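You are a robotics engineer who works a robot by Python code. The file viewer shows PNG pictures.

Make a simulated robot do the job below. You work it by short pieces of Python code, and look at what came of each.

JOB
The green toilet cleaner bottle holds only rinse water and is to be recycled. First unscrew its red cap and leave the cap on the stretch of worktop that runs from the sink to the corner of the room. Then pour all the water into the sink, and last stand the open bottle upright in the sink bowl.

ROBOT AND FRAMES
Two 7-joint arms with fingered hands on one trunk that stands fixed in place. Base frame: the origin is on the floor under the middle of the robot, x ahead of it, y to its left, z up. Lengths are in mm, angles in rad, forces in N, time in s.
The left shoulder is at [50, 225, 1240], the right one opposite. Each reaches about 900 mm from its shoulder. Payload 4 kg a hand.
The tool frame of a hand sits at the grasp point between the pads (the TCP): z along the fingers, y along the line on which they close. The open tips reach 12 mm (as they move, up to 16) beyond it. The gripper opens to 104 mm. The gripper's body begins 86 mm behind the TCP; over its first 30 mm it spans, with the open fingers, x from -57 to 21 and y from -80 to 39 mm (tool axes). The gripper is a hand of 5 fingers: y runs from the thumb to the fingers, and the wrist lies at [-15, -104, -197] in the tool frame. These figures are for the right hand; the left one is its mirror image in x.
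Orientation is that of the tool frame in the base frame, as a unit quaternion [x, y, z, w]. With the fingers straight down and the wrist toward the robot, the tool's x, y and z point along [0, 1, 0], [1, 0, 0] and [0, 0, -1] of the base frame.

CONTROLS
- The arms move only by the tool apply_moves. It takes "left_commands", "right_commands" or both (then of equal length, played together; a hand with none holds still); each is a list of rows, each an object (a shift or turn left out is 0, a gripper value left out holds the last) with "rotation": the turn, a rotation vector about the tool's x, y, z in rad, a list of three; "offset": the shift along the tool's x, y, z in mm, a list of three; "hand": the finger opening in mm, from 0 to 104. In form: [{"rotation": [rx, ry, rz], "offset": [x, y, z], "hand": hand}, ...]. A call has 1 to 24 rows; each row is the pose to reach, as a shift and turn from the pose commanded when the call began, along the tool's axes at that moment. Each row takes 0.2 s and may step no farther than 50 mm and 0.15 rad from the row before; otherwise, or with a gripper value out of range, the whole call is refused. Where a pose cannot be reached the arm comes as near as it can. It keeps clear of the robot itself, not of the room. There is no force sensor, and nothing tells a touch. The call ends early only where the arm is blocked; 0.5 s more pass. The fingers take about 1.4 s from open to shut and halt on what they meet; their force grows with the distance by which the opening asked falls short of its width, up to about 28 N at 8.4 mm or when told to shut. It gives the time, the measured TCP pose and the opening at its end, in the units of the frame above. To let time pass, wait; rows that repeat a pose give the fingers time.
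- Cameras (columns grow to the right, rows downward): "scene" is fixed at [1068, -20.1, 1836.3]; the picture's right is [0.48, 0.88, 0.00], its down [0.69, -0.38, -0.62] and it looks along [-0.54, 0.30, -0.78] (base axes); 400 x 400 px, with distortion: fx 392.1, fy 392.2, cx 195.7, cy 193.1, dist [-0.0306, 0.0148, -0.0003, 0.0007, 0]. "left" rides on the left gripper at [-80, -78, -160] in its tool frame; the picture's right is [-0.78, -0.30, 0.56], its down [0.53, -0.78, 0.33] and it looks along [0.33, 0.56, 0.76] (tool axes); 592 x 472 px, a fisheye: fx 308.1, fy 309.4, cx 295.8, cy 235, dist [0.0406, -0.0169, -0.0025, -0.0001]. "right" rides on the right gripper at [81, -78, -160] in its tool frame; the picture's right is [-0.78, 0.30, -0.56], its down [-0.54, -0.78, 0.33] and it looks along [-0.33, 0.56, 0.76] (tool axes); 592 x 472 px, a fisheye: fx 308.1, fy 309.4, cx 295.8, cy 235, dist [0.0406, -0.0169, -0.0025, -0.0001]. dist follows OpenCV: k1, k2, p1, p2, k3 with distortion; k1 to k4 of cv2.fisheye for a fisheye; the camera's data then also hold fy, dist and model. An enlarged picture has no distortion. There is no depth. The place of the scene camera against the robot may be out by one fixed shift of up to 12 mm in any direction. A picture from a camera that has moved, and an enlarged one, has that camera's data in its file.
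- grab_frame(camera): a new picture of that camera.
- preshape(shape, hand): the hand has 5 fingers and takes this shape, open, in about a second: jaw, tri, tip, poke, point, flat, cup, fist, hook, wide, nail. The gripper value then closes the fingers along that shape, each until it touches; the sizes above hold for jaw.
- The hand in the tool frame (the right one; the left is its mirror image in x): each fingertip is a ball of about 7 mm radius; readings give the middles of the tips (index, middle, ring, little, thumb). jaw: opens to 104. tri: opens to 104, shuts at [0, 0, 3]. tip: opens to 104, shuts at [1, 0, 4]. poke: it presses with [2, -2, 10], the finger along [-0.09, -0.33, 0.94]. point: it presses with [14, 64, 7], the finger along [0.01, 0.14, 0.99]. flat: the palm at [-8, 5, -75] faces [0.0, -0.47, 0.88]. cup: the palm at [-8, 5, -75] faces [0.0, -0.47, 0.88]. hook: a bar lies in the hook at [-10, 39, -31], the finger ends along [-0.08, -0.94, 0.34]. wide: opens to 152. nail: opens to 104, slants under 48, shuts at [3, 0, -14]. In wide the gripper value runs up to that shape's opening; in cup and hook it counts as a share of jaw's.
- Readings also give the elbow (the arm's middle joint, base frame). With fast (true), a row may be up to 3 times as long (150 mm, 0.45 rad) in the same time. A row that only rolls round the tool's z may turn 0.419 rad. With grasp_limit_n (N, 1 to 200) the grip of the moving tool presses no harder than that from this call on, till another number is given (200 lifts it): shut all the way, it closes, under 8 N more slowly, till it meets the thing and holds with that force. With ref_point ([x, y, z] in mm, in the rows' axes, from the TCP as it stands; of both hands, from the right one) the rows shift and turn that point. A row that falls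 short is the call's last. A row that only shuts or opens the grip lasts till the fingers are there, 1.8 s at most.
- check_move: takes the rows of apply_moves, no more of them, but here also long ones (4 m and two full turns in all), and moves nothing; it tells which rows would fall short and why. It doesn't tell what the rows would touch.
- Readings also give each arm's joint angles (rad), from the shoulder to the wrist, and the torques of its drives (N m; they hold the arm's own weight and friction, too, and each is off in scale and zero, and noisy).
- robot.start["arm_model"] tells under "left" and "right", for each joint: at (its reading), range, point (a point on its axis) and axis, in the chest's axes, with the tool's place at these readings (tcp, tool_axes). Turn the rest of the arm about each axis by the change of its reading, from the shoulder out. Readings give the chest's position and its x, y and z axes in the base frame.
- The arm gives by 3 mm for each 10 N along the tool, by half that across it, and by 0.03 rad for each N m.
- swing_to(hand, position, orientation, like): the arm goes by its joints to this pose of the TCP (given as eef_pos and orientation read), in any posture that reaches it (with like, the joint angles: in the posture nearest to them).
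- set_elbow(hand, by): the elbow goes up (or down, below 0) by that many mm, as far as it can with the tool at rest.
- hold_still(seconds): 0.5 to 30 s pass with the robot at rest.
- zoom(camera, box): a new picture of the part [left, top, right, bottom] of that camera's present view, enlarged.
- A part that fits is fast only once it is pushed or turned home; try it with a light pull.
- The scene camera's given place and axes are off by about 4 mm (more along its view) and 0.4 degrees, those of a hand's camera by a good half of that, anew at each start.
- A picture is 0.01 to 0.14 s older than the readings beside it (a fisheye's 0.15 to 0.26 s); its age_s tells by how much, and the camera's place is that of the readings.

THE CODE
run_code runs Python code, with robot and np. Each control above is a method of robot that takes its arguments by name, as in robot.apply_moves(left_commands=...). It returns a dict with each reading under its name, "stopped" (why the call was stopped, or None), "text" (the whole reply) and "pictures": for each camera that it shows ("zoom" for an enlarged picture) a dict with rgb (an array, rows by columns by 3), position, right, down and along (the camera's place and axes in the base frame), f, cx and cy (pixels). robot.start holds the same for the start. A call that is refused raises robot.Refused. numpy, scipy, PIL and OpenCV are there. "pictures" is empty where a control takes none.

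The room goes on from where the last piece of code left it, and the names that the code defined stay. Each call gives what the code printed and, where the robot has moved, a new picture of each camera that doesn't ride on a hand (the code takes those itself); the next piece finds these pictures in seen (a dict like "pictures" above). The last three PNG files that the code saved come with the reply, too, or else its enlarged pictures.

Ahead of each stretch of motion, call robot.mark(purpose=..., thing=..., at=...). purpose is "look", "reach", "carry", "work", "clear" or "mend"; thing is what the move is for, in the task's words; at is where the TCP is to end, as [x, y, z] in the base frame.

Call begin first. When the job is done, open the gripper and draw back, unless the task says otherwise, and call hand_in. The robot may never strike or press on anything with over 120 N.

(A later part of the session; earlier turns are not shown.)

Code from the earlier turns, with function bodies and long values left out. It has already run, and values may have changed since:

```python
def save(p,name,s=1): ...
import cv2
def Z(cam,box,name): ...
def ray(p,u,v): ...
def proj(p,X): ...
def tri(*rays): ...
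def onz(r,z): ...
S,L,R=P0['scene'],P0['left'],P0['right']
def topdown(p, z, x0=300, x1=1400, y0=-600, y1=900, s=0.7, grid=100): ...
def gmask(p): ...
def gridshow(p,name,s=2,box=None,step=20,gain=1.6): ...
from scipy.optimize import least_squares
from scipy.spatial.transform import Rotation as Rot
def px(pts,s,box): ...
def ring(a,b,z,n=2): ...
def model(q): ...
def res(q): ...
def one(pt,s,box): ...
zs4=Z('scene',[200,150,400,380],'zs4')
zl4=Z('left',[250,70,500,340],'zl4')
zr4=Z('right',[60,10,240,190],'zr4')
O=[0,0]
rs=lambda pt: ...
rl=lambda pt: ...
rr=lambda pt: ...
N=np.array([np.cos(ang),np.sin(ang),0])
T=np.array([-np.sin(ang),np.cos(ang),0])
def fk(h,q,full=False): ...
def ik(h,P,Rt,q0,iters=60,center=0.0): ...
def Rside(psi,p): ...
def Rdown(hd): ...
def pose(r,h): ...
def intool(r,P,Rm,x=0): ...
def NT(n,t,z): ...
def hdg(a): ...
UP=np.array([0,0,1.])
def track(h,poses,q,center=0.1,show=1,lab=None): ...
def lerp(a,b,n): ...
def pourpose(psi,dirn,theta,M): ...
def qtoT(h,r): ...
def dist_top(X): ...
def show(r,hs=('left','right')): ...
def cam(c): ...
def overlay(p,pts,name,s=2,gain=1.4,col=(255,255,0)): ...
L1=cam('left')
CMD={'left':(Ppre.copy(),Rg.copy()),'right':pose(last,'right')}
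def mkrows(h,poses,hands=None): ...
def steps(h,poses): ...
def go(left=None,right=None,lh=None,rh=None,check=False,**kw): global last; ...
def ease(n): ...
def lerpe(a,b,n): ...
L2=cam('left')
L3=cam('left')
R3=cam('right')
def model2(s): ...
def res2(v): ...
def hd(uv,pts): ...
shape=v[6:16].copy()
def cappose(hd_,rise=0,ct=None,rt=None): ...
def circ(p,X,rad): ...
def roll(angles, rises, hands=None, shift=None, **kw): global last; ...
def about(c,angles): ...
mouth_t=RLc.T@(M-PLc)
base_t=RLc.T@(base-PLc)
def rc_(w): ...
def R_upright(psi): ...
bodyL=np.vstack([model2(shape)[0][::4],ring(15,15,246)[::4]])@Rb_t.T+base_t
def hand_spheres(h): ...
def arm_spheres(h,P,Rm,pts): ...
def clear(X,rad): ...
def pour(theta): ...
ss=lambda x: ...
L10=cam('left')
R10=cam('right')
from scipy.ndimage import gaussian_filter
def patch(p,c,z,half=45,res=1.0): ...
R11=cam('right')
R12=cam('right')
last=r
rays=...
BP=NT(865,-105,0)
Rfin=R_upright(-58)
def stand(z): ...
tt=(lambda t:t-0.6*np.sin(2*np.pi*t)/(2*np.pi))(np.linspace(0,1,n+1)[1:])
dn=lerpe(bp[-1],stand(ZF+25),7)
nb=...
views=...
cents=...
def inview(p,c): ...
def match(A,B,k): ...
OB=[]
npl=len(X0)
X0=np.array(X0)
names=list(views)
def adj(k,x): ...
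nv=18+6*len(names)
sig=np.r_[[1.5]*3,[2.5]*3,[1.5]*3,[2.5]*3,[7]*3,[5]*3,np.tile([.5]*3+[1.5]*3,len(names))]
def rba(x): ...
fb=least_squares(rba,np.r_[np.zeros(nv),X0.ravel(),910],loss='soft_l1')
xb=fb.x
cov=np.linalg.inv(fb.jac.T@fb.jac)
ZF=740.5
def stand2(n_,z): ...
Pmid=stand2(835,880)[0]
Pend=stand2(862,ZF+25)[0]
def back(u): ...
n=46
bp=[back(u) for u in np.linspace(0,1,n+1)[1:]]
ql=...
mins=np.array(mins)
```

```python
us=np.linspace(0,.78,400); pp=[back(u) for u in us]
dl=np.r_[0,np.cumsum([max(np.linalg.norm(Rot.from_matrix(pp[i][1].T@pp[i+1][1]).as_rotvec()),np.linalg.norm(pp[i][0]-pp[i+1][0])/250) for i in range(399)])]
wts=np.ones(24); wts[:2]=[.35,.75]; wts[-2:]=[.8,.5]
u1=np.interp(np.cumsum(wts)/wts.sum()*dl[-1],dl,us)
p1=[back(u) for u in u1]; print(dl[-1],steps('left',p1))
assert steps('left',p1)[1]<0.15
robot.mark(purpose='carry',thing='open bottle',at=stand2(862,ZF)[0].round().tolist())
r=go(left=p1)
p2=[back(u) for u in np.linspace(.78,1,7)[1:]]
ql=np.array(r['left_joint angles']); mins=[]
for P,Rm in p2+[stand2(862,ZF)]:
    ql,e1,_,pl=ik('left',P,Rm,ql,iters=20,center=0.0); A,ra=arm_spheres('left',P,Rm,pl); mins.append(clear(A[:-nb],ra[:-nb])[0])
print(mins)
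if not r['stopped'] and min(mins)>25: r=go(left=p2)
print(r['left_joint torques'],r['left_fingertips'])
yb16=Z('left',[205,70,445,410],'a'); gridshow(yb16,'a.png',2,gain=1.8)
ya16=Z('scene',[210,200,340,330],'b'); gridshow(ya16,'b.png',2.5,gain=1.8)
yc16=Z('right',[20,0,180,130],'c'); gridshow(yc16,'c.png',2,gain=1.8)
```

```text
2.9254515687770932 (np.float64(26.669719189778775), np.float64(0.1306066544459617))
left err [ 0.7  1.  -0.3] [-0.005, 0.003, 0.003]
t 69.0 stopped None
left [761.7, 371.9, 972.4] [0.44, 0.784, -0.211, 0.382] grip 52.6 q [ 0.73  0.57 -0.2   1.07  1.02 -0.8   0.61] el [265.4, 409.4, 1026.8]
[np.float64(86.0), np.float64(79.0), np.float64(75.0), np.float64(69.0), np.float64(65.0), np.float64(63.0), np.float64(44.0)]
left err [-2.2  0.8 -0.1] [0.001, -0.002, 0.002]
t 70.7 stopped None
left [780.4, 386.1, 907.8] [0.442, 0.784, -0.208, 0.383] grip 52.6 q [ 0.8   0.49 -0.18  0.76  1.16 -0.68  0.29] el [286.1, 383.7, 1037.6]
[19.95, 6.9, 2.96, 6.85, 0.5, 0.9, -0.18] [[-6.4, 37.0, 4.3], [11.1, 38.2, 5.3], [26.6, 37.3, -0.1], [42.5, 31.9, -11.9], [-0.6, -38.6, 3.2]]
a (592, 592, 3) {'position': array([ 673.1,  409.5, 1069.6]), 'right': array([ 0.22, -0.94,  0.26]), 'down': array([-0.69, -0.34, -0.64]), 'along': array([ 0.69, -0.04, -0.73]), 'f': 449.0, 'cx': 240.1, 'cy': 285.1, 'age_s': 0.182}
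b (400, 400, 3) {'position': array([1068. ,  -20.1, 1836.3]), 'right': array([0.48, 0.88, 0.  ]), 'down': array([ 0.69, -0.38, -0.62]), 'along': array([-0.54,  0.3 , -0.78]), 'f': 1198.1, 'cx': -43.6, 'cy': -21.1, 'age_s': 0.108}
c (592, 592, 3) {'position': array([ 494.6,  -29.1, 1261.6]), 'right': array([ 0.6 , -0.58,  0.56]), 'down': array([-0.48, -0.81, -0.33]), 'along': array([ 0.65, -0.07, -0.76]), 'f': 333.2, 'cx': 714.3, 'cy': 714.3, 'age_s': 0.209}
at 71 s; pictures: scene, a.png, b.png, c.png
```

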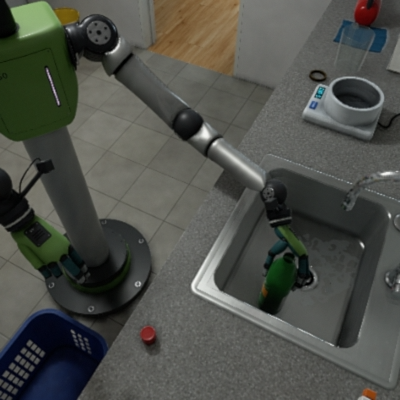

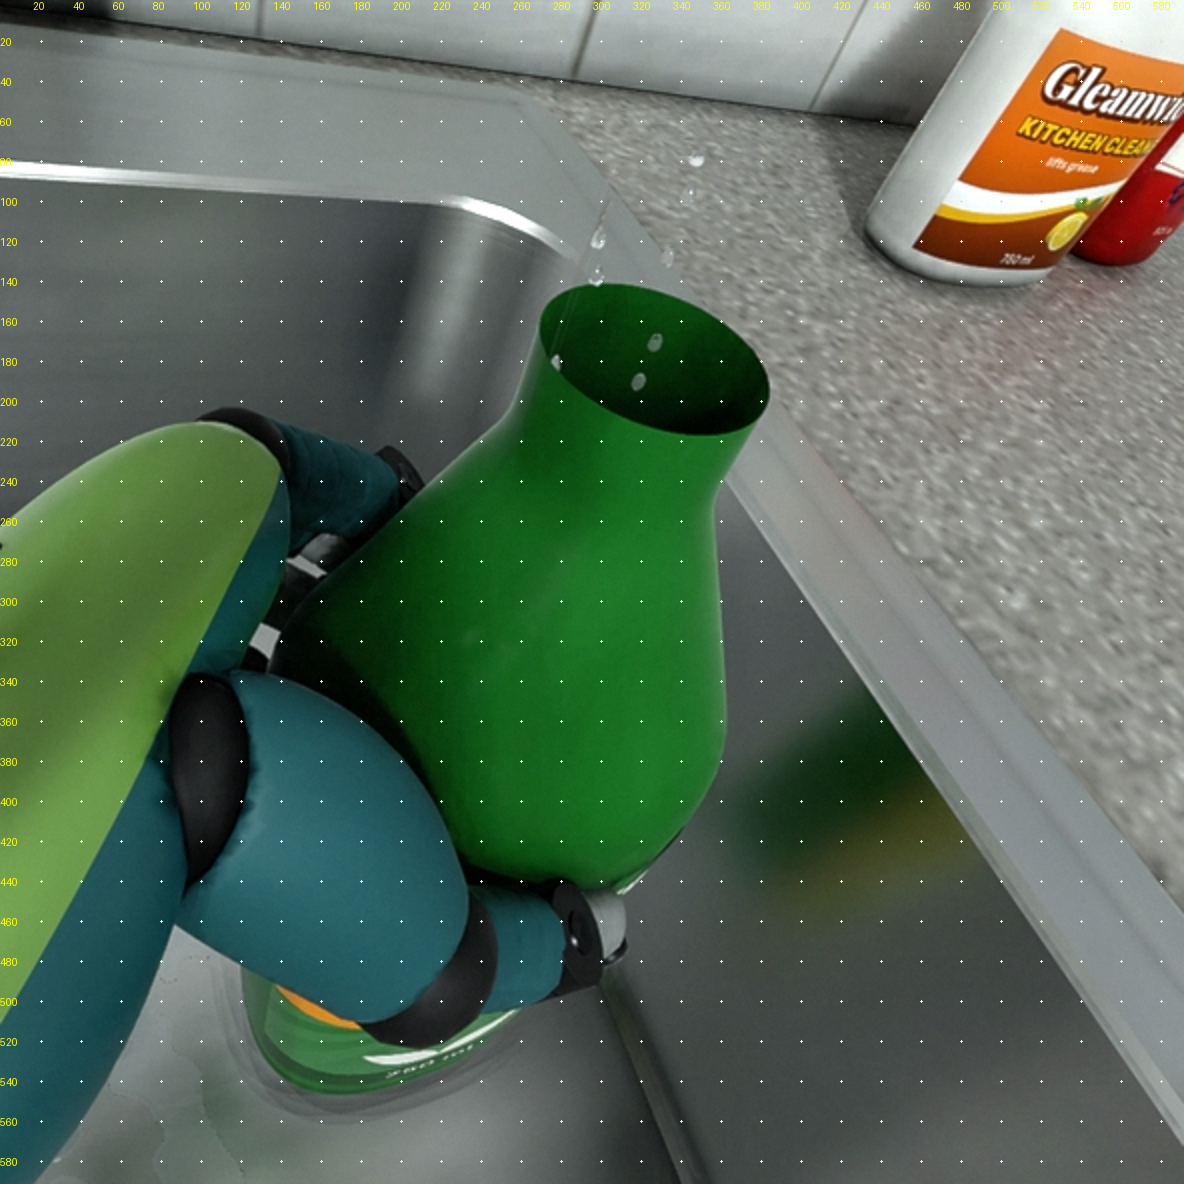

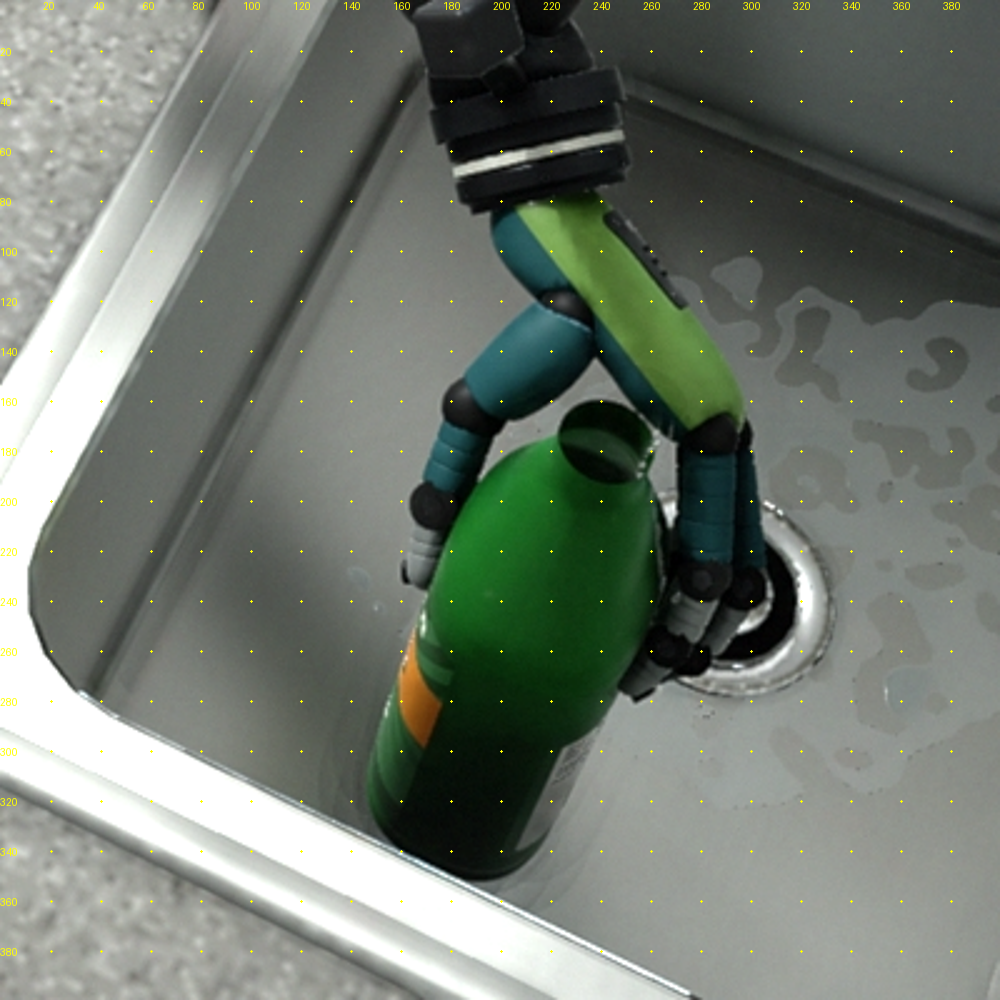

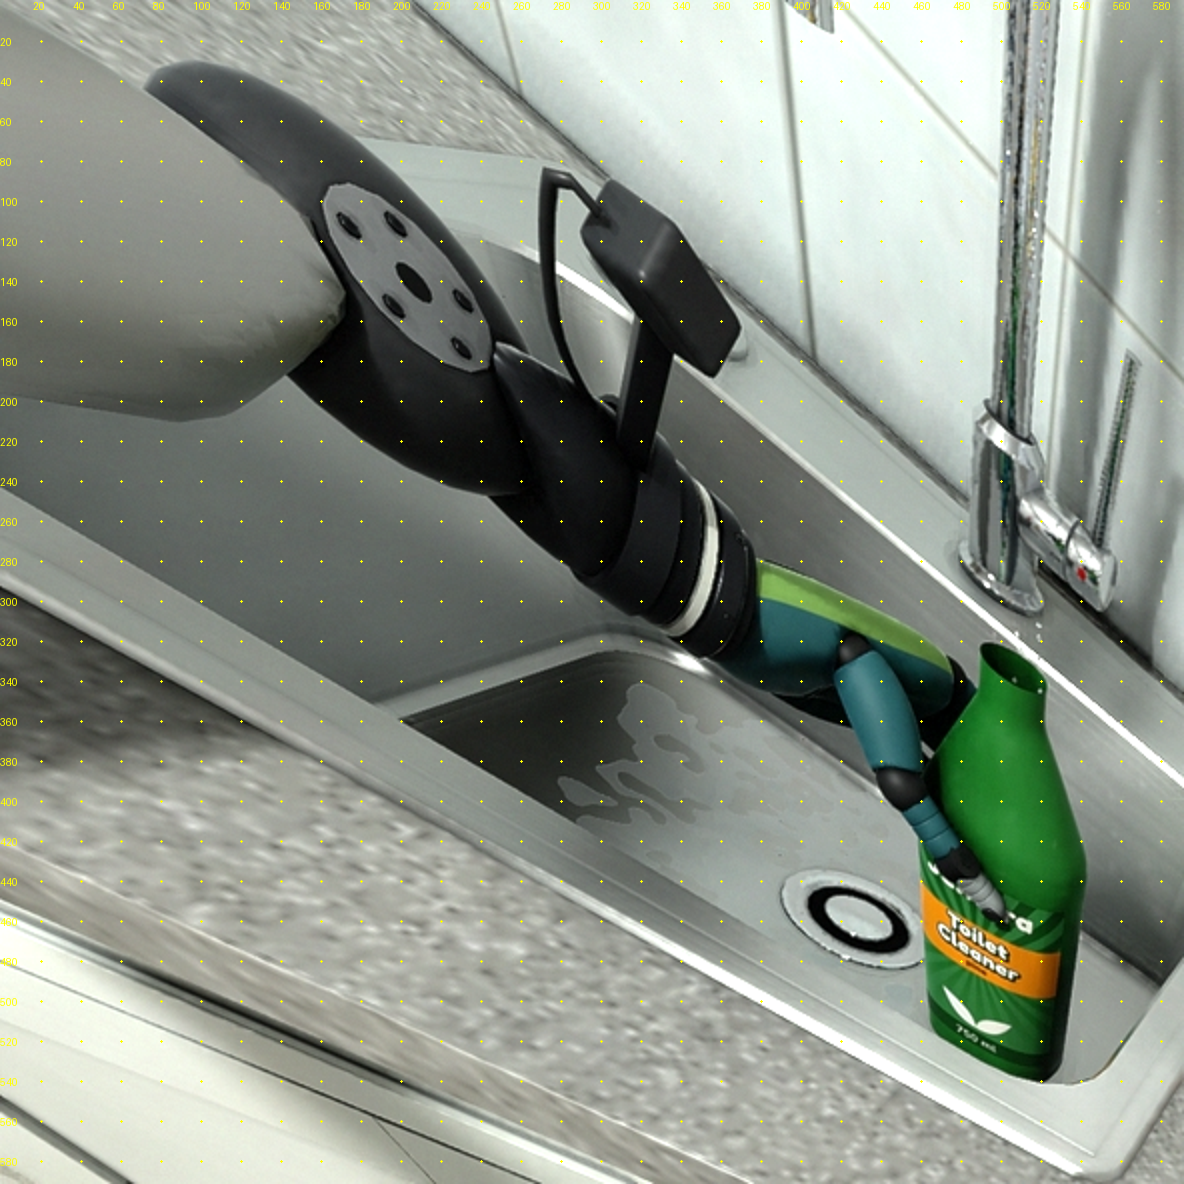

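```python
def adjz(p,cm):
    i='lrs'.index(cm); e=xb[6*i:6*i+6]
    B=np.stack([p['right'],p['down'],p['along']],1); Bn=B@Rot.from_rotvec(e[3:]/1000).as_matrix()
    q=dict(p); q['position']=p['position']+B@e[:3]; q['right'],q['down'],q['along']=Bn.T; return q
ob3=[(adjz(yb16,'l'),px([(470,455),(400,520),(330,578),(290,615),(718,560),(724,660),(724,750),(700,800),(640,875),(243,985),(255,1040),(285,1080),(340,1094),(410,1080),(480,1040),(515,1012)],2,O),(654,359),.3,2),
 (adjz(ya16,'s'),px([(520,448),(470,500),(435,580),(400,660),(370,755),(368,795),(385,840),(490,879),(530,858),(560,805),(612,700),(660,560),(660,520)],2.5,O),(604,441),.8,2.5),
 (adjz(yc16,'r'),px([(965,715),(940,750),(921,860),(925,940),(931,1025),(960,1058),(1010,1076),(1055,1070),(1070,1000),(1086,890),(1080,840),(1060,770)],2,O),(1014,668),1.0,2)]
body0=model2(shape)[0]
PLc,RLc=pose(last,'left')
def r3(w):
    Rm=Rot.from_rotvec([w[3],w[4],0]).as_matrix()@Rot.from_euler('z',w[5]).as_matrix(); out=[]
    for i,(p,bp_,m,sc,s_) in enumerate(ob3):
        sh=w[6+3*i:9+3*i]
        out+=list(hd(proj(p,body0@Rm.T+w[:3]+sh),bp_)*sc/.6); out+=list((proj(p,Rm[:,2]*246.5+w[:3]+sh)[0]-one(m,s_,O))*sc/.4); out+=list(sh/[1,2,2][i])
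    return np.array(out)
b_=PLc+RLc@base_t
f3=least_squares(r3,np.r_[b_,0,0,-1,np.zeros(9)],x_scale=[1,1,1,.01,.01,.02]+[1]*9); w=f3.x
print(b_,w[:3],np.degrees(w[3:6]),w[6:],np.sqrt(np.mean(f3.fun**2)),w[:3]@N,w[:3]@T)
Rb2=Rot.from_rotvec([w[3],w[4],0]).as_matrix()@Rot.from_euler('z',w[5]).as_matrix()
base_t2=RLc.T@(w[:3]-PLc); Rb_t2=RLc.T@Rb2; print(base_t,base_t2,Rb2[:,2].round(3).tolist())
```

```text
[775.1  389.29 765.37] [778.52 387.43 761.37] [ -1.88  -0.44 -55.26] [-0.21 -1.02  0.81 -1.61  1.22 -3.34  2.48  2.9   0.1 ] 1.2500521144383783 862.6558522839265 -109.63169472028385
[115.11  -4.62  83.99] [116.17  -2.73  89.13] [-0.008, 0.033, 0.999]
at 71 s; pictures: none, as the robot has not moved
```

```python
Rc=Rot.from_rotvec([-w[3],-w[4],0]).as_matrix()
P_,R_=CMD['left']
Bc=P_+R_@base_t2
Rn=Rc@R_; Pn=Bc-UP*23-Rn@base_t2
ps=lerpe((P_,R_),(Pn,Rn),6)
r=go(left=ps); print(r['left_joint torques'],r['left_fingertips'])
yb17=Z('left',[205,70,445,410],'a'); gridshow(yb17,'a.png',2,gain=1.8)
ya17=Z('scene',[210,200,340,330],'b'); gridshow(ya17,'b.png',2.5,gain=1.8)
```

```text
left err [0.2 1.1 0.3] [-0.005, -0.004, 0.004]
t 72.2 stopped None
left [783.9, 381.6, 885.1] [0.446, 0.788, -0.198, 0.375] grip 52.6 q [ 0.81  0.46 -0.18  0.69  1.17 -0.64  0.23] el [291.1, 379.3, 1037.4]
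[19.53, 6.56, 3.04, 7.45, 0.6, 0.86, -0.17] [[-6.4, 37.0, 4.3], [11.1, 38.2, 5.3], [26.6, 37.3, -0.1], [42.5, 31.9, -11.9], [-0.6, -38.6, 3.2]]
a (592, 592, 3) {'position': array([ 676.4,  400.1, 1047.6]), 'right': array([ 0.22, -0.95,  0.23]), 'down': array([-0.7 , -0.32, -0.64]), 'along': array([ 0.68, -0.02, -0.73]), 'f': 449.0, 'cx': 240.1, 'cy': 285.1, 'age_s': 0.172}
b (400, 400, 3) {'position': array([1068. ,  -20.1, 1836.3]), 'right': array([0.48, 0.88, 0.  ]), 'down': array([ 0.69, -0.38, -0.62]), 'along': array([-0.54,  0.3 , -0.78]), 'f': 1198.1, 'cx': -43.6, 'cy': -21.1, 'age_s': 0.131}
at 72 s; pictures: scene, a.png, b.png
```

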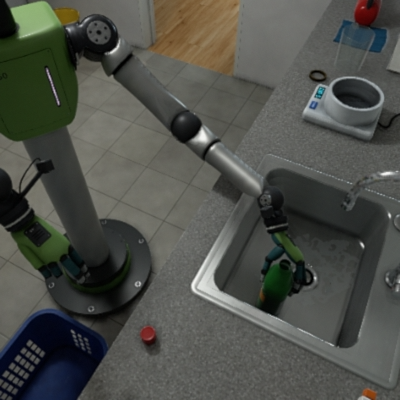

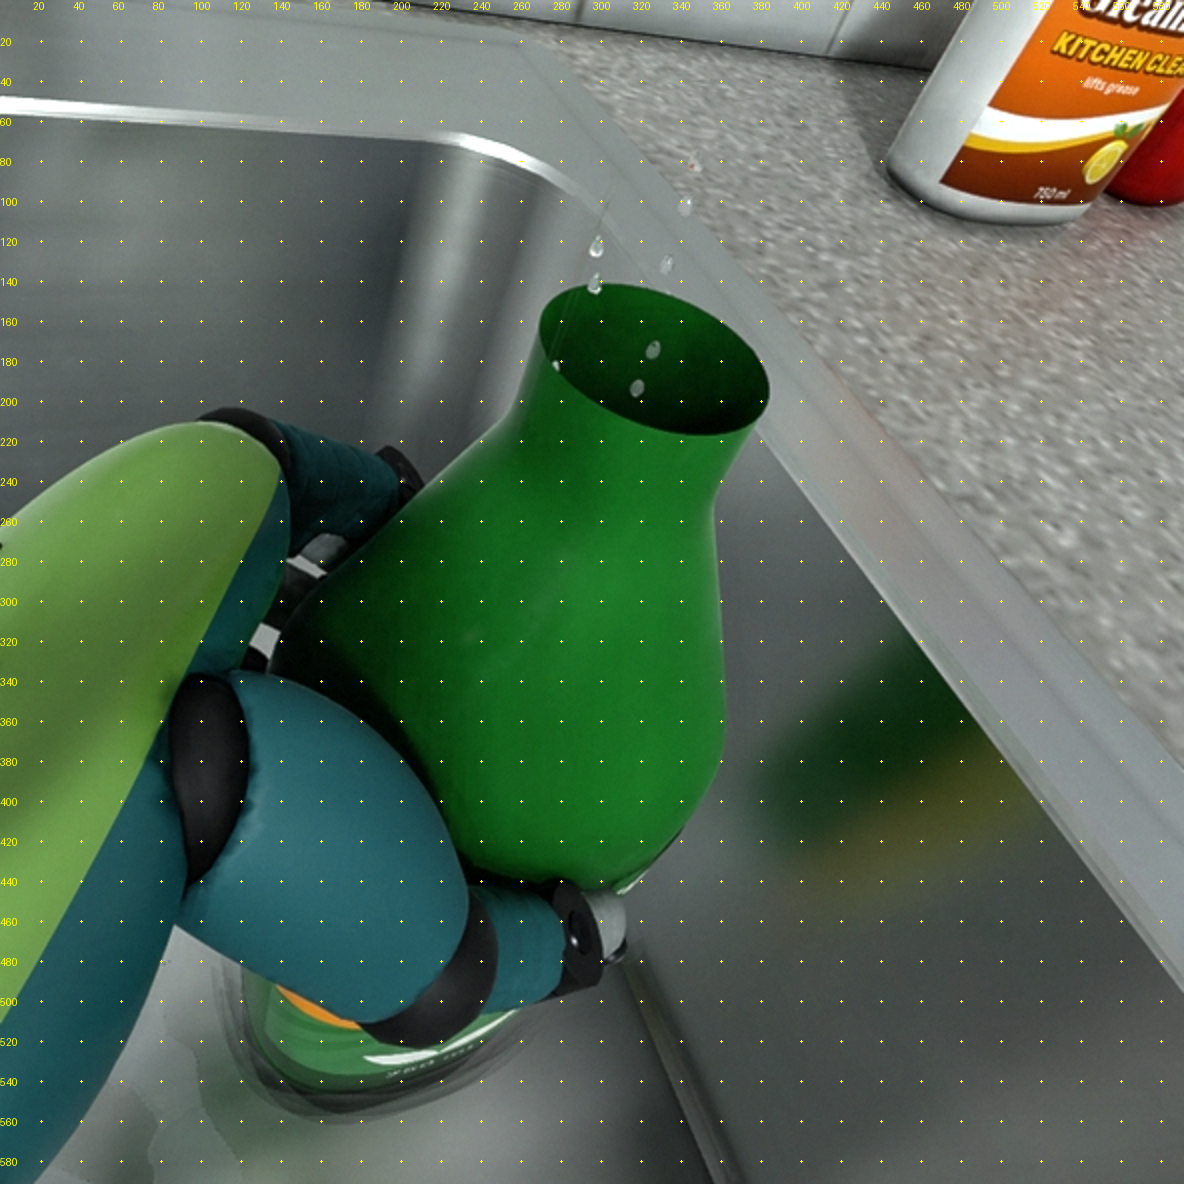

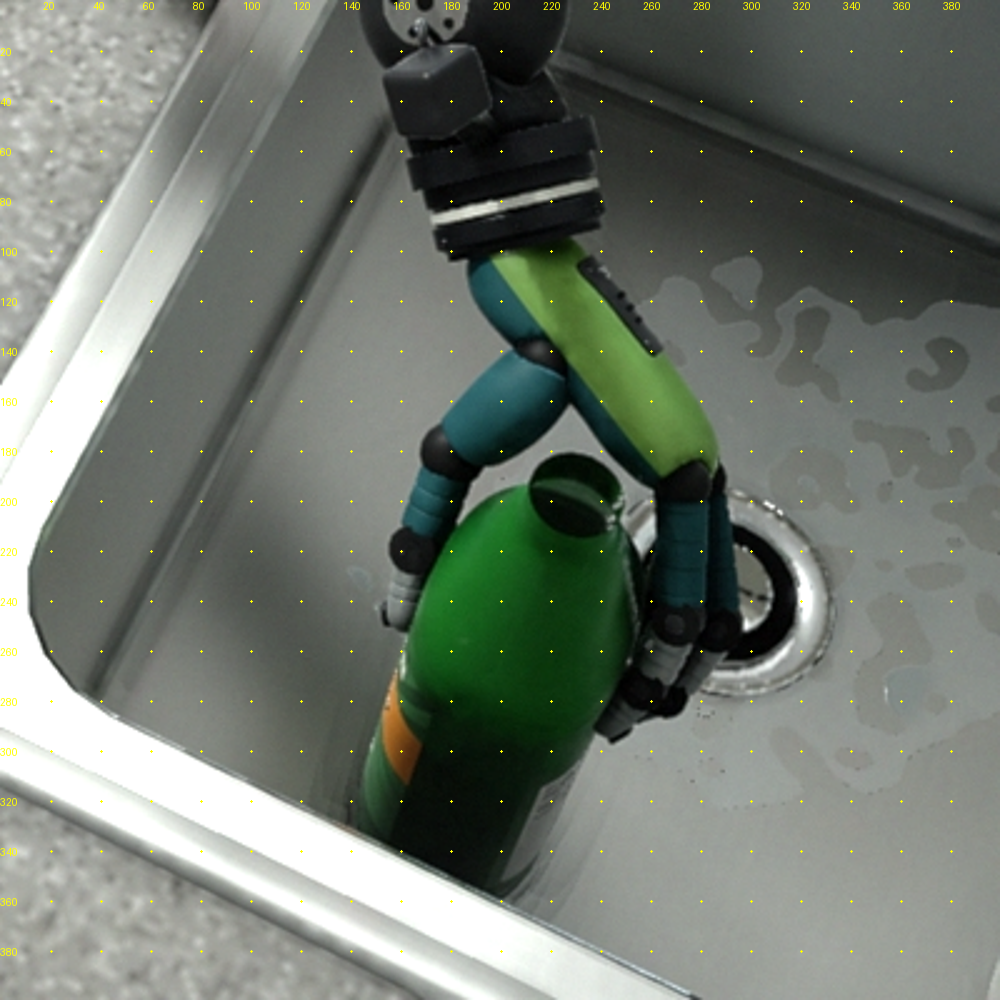

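```python
t0=np.array(last['left_joint torques'])
for k in range(4):
    P_,R_=CMD['left']
    r=go(left=[(P_-UP*2,R_),(P_-UP*4,R_)]); t1=np.array(r['left_joint torques']); print(t1-t0)
    if (t1-t0)[0]<-1.3 or r['stopped']: break
yb18=Z('left',[205,70,445,410],'a'); gridshow(yb18,'a.png',2,gain=1.8)
```

```text
left err [ 1.5 -1.2  2.4] [0.001, -0.002, 0.004]
t 73.1 stopped None
left [785.2, 379.3, 883.2] [0.447, 0.789, -0.196, 0.373] grip 52.6 q [ 0.81  0.45 -0.18  0.68  1.17 -0.64  0.22] el [291.9, 375.0, 1036.3]
[-3.38  0.51 -1.28 -2.14 -0.73 -0.58 -0.09]
a (592, 592, 3) {'position': array([ 677. ,  397.9, 1044.9]), 'right': array([ 0.23, -0.95,  0.23]), 'down': array([-0.7 , -0.32, -0.64]), 'along': array([ 0.68, -0.01, -0.73]), 'f': 449.0, 'cx': 240.1, 'cy': 285.1, 'age_s': 0.193}
at 73 s; pictures: scene, a.png
```

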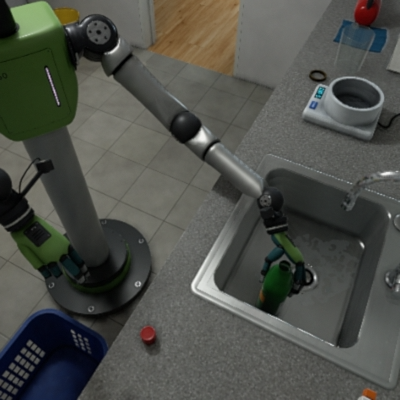

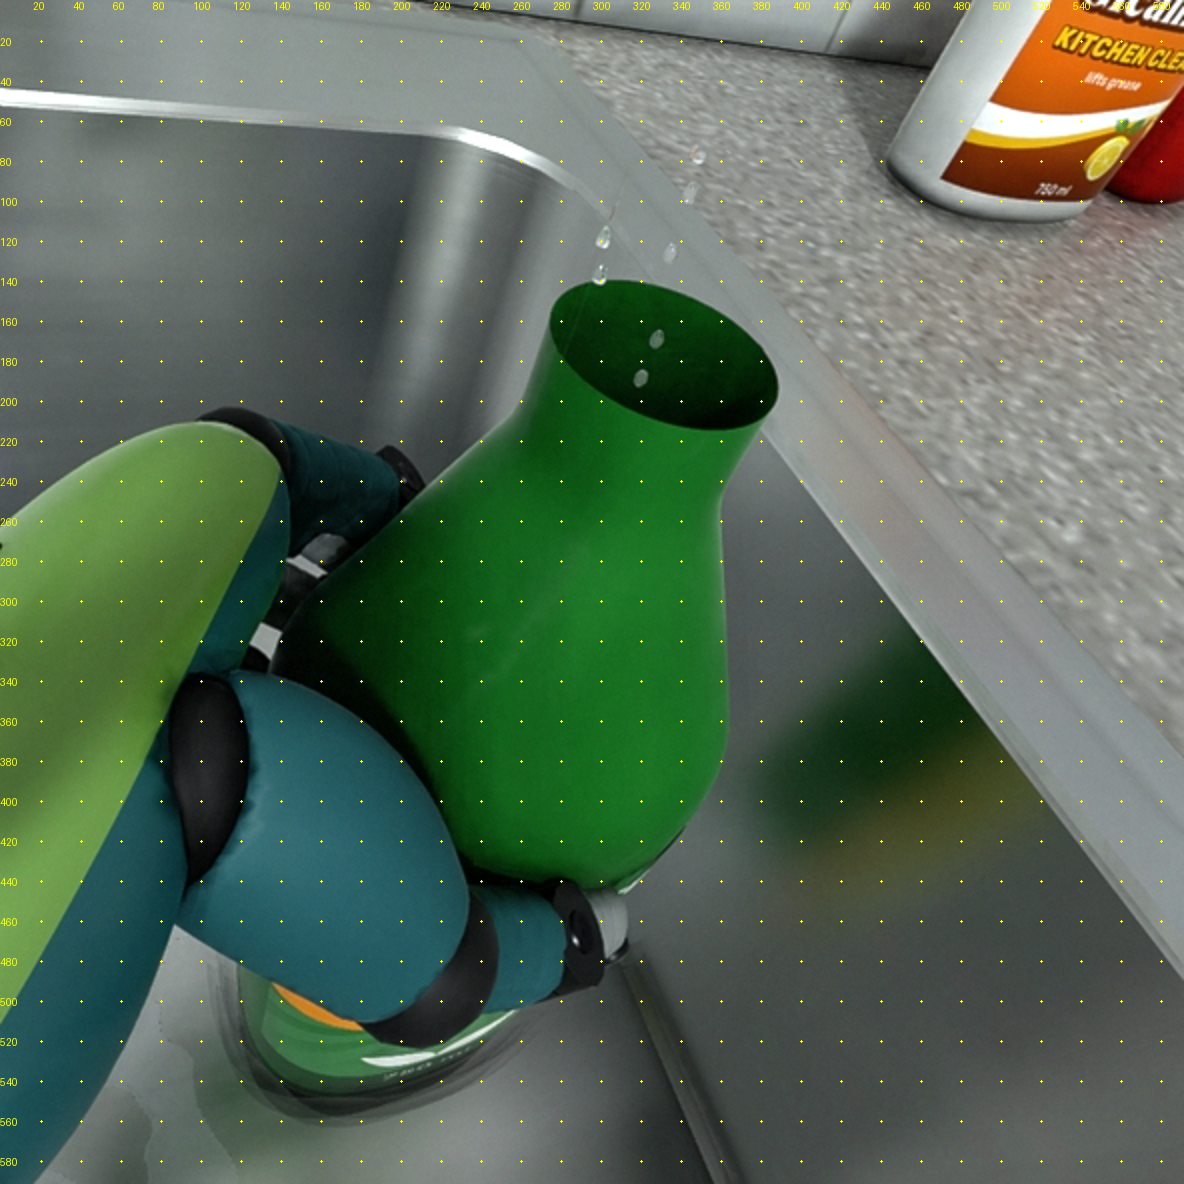

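```python
P_,R_=CMD['left']
fin=NT(690,30,1060)
robot.mark(purpose='clear',thing='open bottle',at=fin.round().tolist())
r=go(left=[(P_,R_)],lh=[104]); print(r['left_joint torques'],r['left_fingertips'])
L19=cam('left'); save(L19,'a.png',2)
ya19=Z('scene',[210,200,340,330],'b'); gridshow(ya19,'b.png',2.5,gain=1.8,step=1000)
```

```text
left err [ 1.3  0.3 -1.6] [0.001, 0.002, -0.0]
t 74.7 stopped None
left [785.0, 380.8, 879.2] [0.448, 0.789, -0.198, 0.371] grip 104.2 q [ 0.81  0.45 -0.18  0.67  1.17 -0.64  0.21] el [291.1, 374.9, 1034.9]
[19.7, 6.84, 2.6, 7.25, 0.44, 0.72, -0.15] [[-6.0, 58.2, 2.9], [11.5, 59.2, 3.4], [27.3, 60.1, 0.3], [42.2, 54.8, -18.2], [0.2, -60.6, 2.0]]
b (400, 400, 3) {'position': array([1068. ,  -20.1, 1836.3]), 'right': array([0.48, 0.88, 0.  ]), 'down': array([ 0.69, -0.38, -0.62]), 'along': array([-0.54,  0.3 , -0.78]), 'f': 1198.1, 'cx': -43.6, 'cy': -21.1, 'age_s': 0.125}
at 75 s; pictures: scene, a.png, b.png
```

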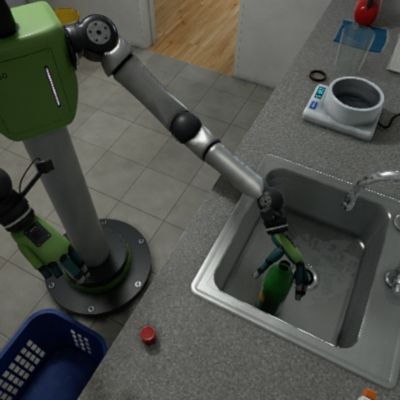

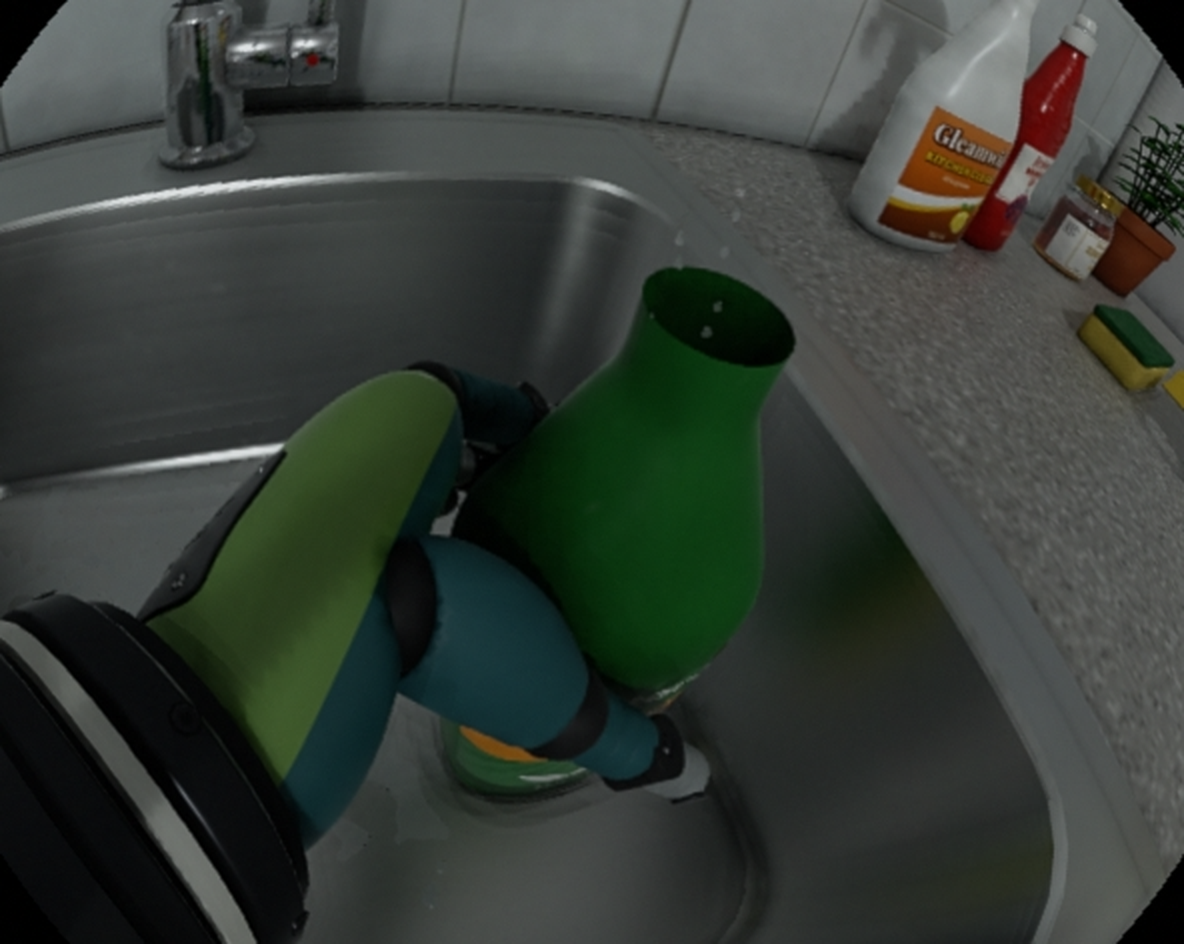

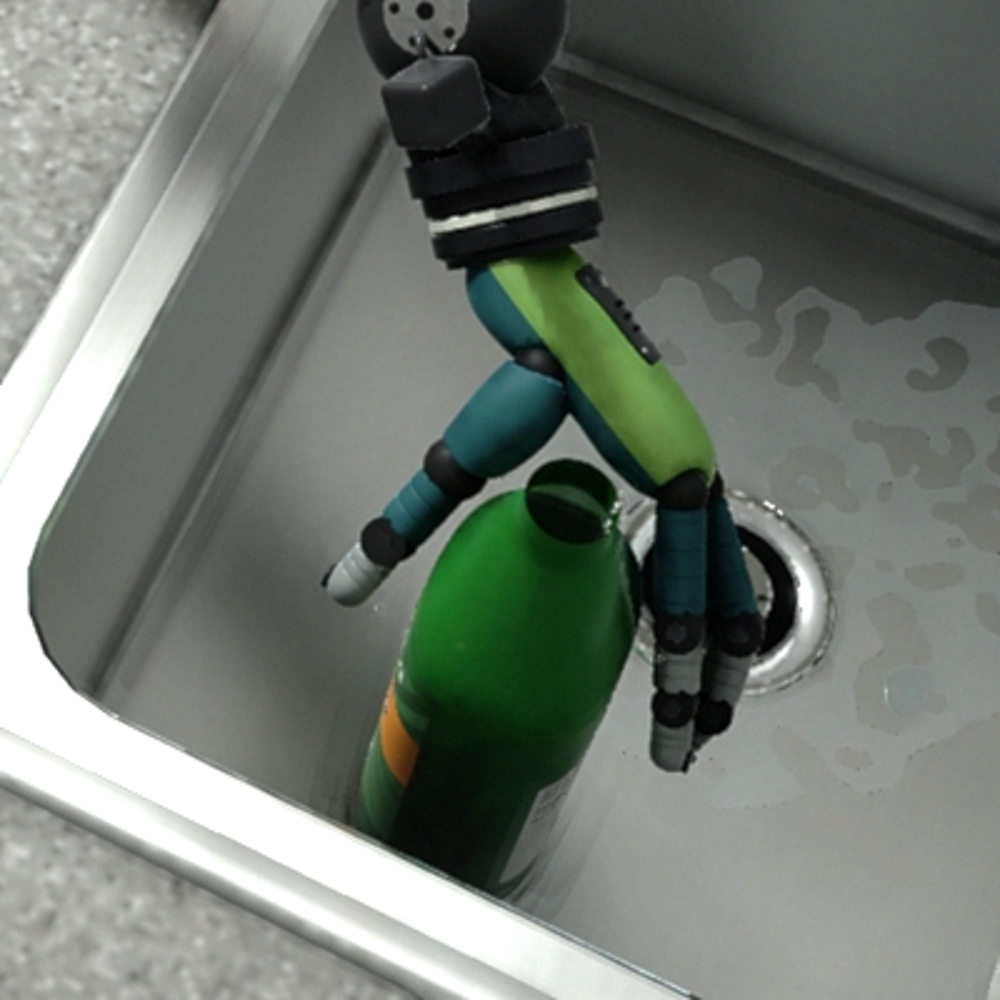

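```python
P_,R_=CMD['left']
Pa=P_-R_[:,2]*150
n=16; ps=[]
for i in range(1,n+1):
    t=i/n
    ps.append((P_+(Pa-P_)*ss(t/.65)+(fin-Pa)*ss((t-.36)/.64),R_))
print(steps('left',ps))
Bw=body0@Rot.from_euler('z',w[5]).as_matrix().T+(P_+R_@base_t2)
ql=np.array(last['left_joint angles']); out=[]
for P,Rm in ps:
    ql,e1,_,pl=ik('left',P,Rm,ql,iters=20,center=0.0); A,ra=arm_spheres('left',P,Rm,pl)
    out.append((*clear(A[:-nb],ra[:-nb]),round((P-P_)@T),round((P-P_)@N),round((P-P_)[2])))
print(np.array(out).T); c=go(left=ps,check=True); print(c[:40])
assert np.array(out)[:,:2].min()>25 and c.startswith('every')
r=go(left=ps)
Lf=cam('left'); save(Lf,'a.png',2)
Sf=cam('scene'); save(Sf,'b.png',2.5)
Rf=cam('right'); save(Rf,'c.png',2)
```

```text
(np.float64(29.941147304100344), np.float64(0.0))
[[  46.   52.   59.   69.   79.   86.   92.   99.   99.   96.   96.  103.  109.  108.  110.  111.]
 [ 142.  138.  132.  127.  115.  101.   91.   87.   94.  101.  115.  134.  153.  170.  181.  186.]
 [   3.   11.   23.   38.   54.   70.   87.  103.  117.  127.  132.  137.  141.  145.  147.  148.]
 [   0.    0.    1.    1.    1.    1.   -5.  -19.  -39.  -63.  -88. -114. -137. -156. -168. -173.]
 [   3.    9.   20.   32.   46.   60.   76.   94.  112.  127.  139.  151.  162.  171.  177.  179.]]
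every row is in reach
left fingertips at
left err [-0.3  0.6  1.7] [0.003, 0.002, 0.006]
t 78.2 stopped None
left [557.1, 408.4, 1061.7] [0.446, 0.79, -0.196, 0.371] grip 104.2 q [ 0.06  0.96  0.25  1.9   1.13 -0.97  0.98] el [77.2, 513.4, 1046.0]
at 78 s; pictures: scene, a.png, b.png, c.png
```

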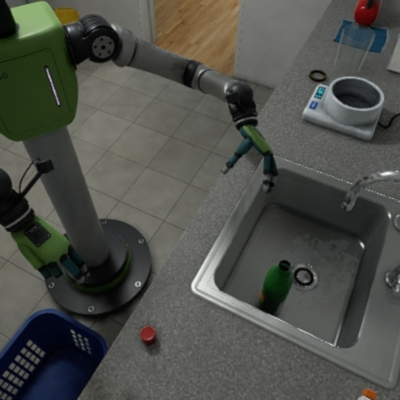

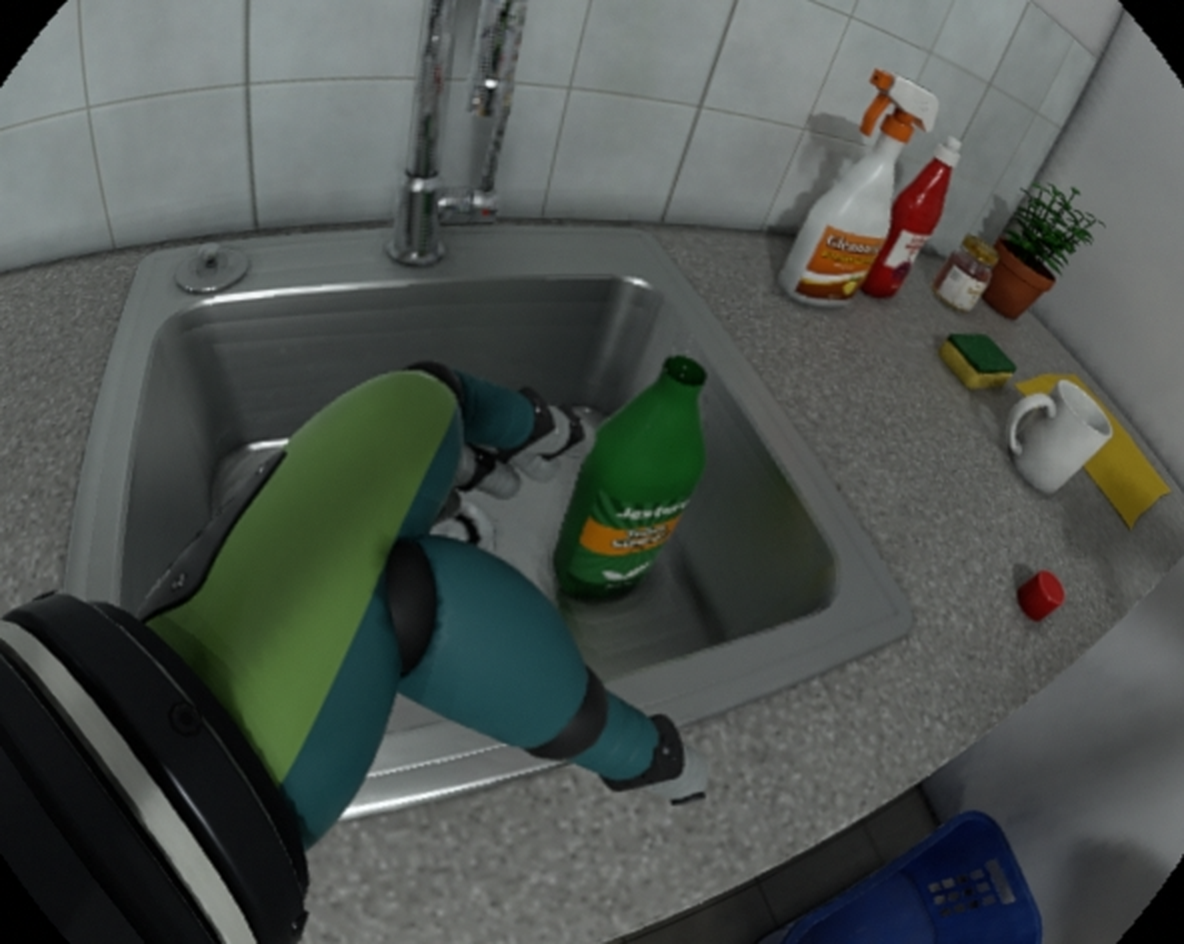

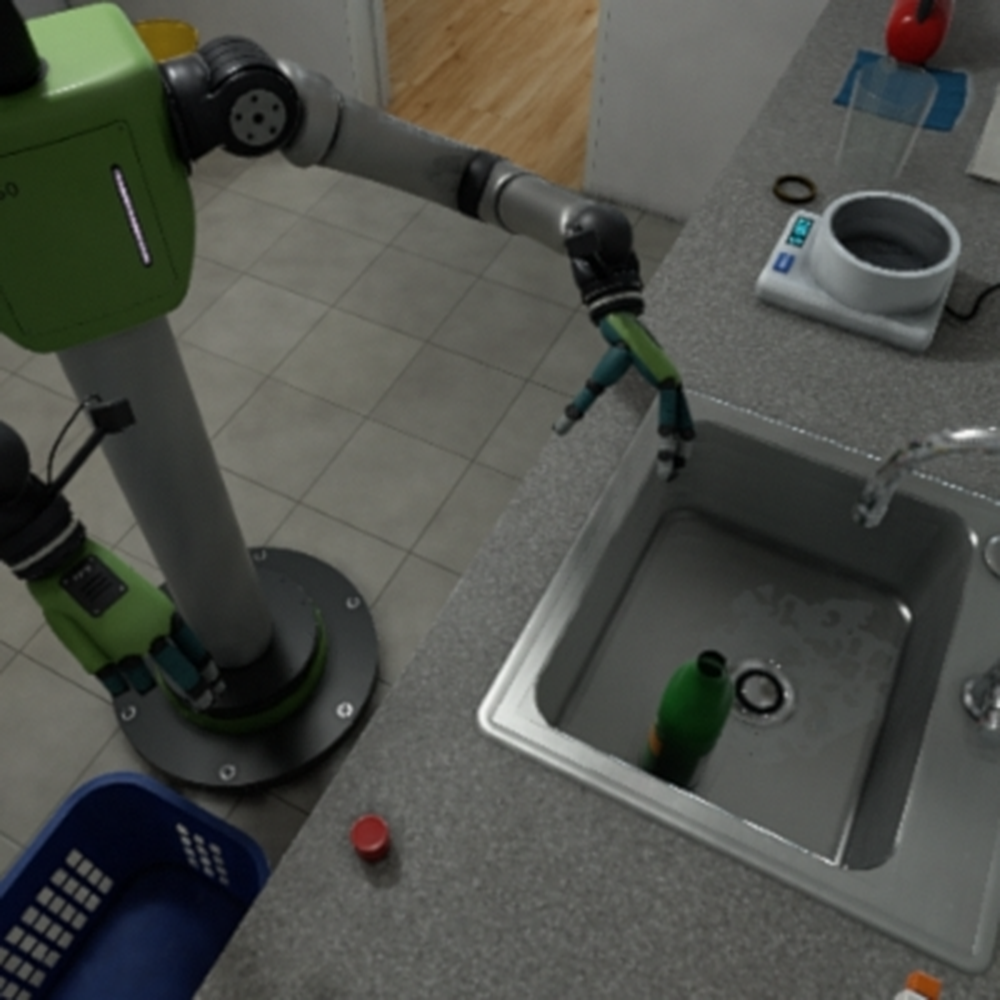

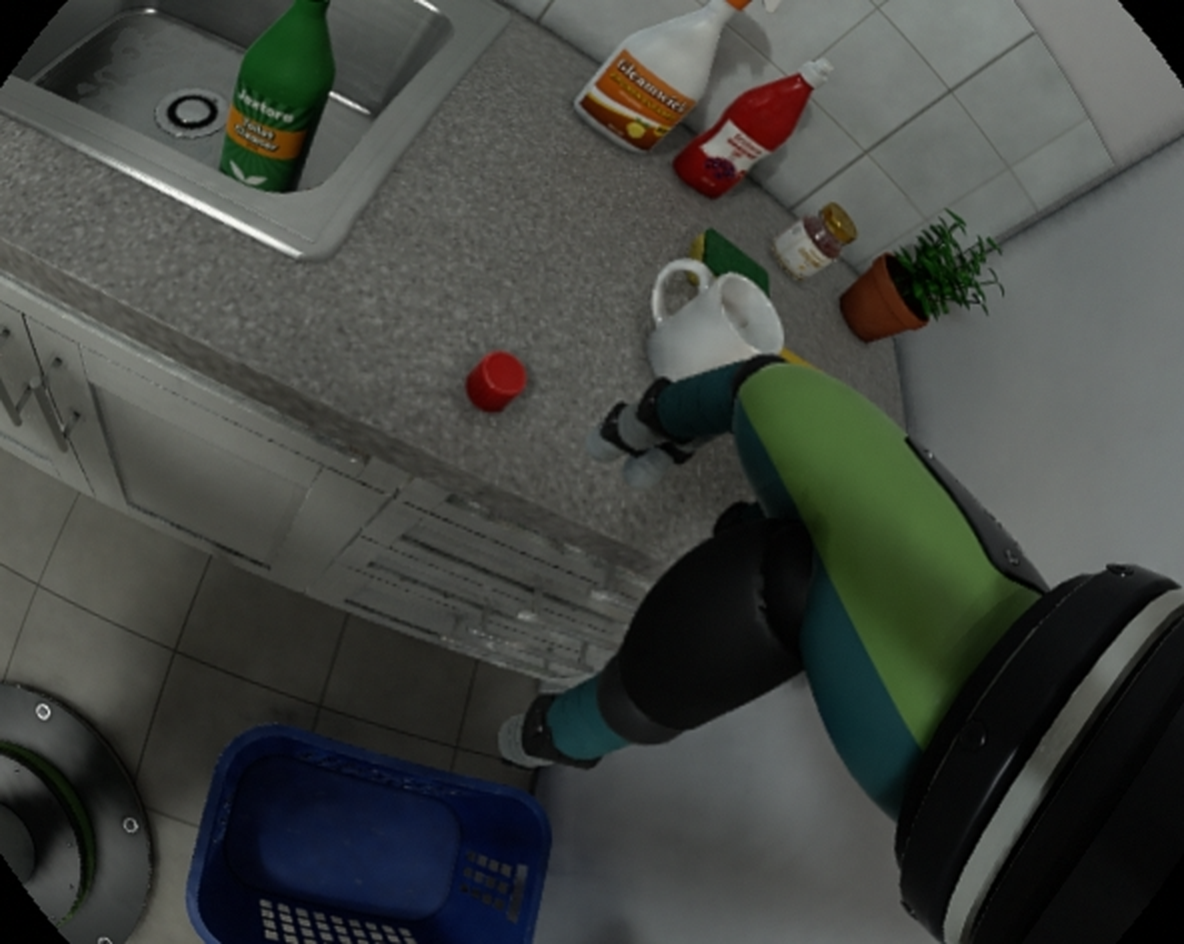

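Request:
hand_in()

```text
Handed in.
```

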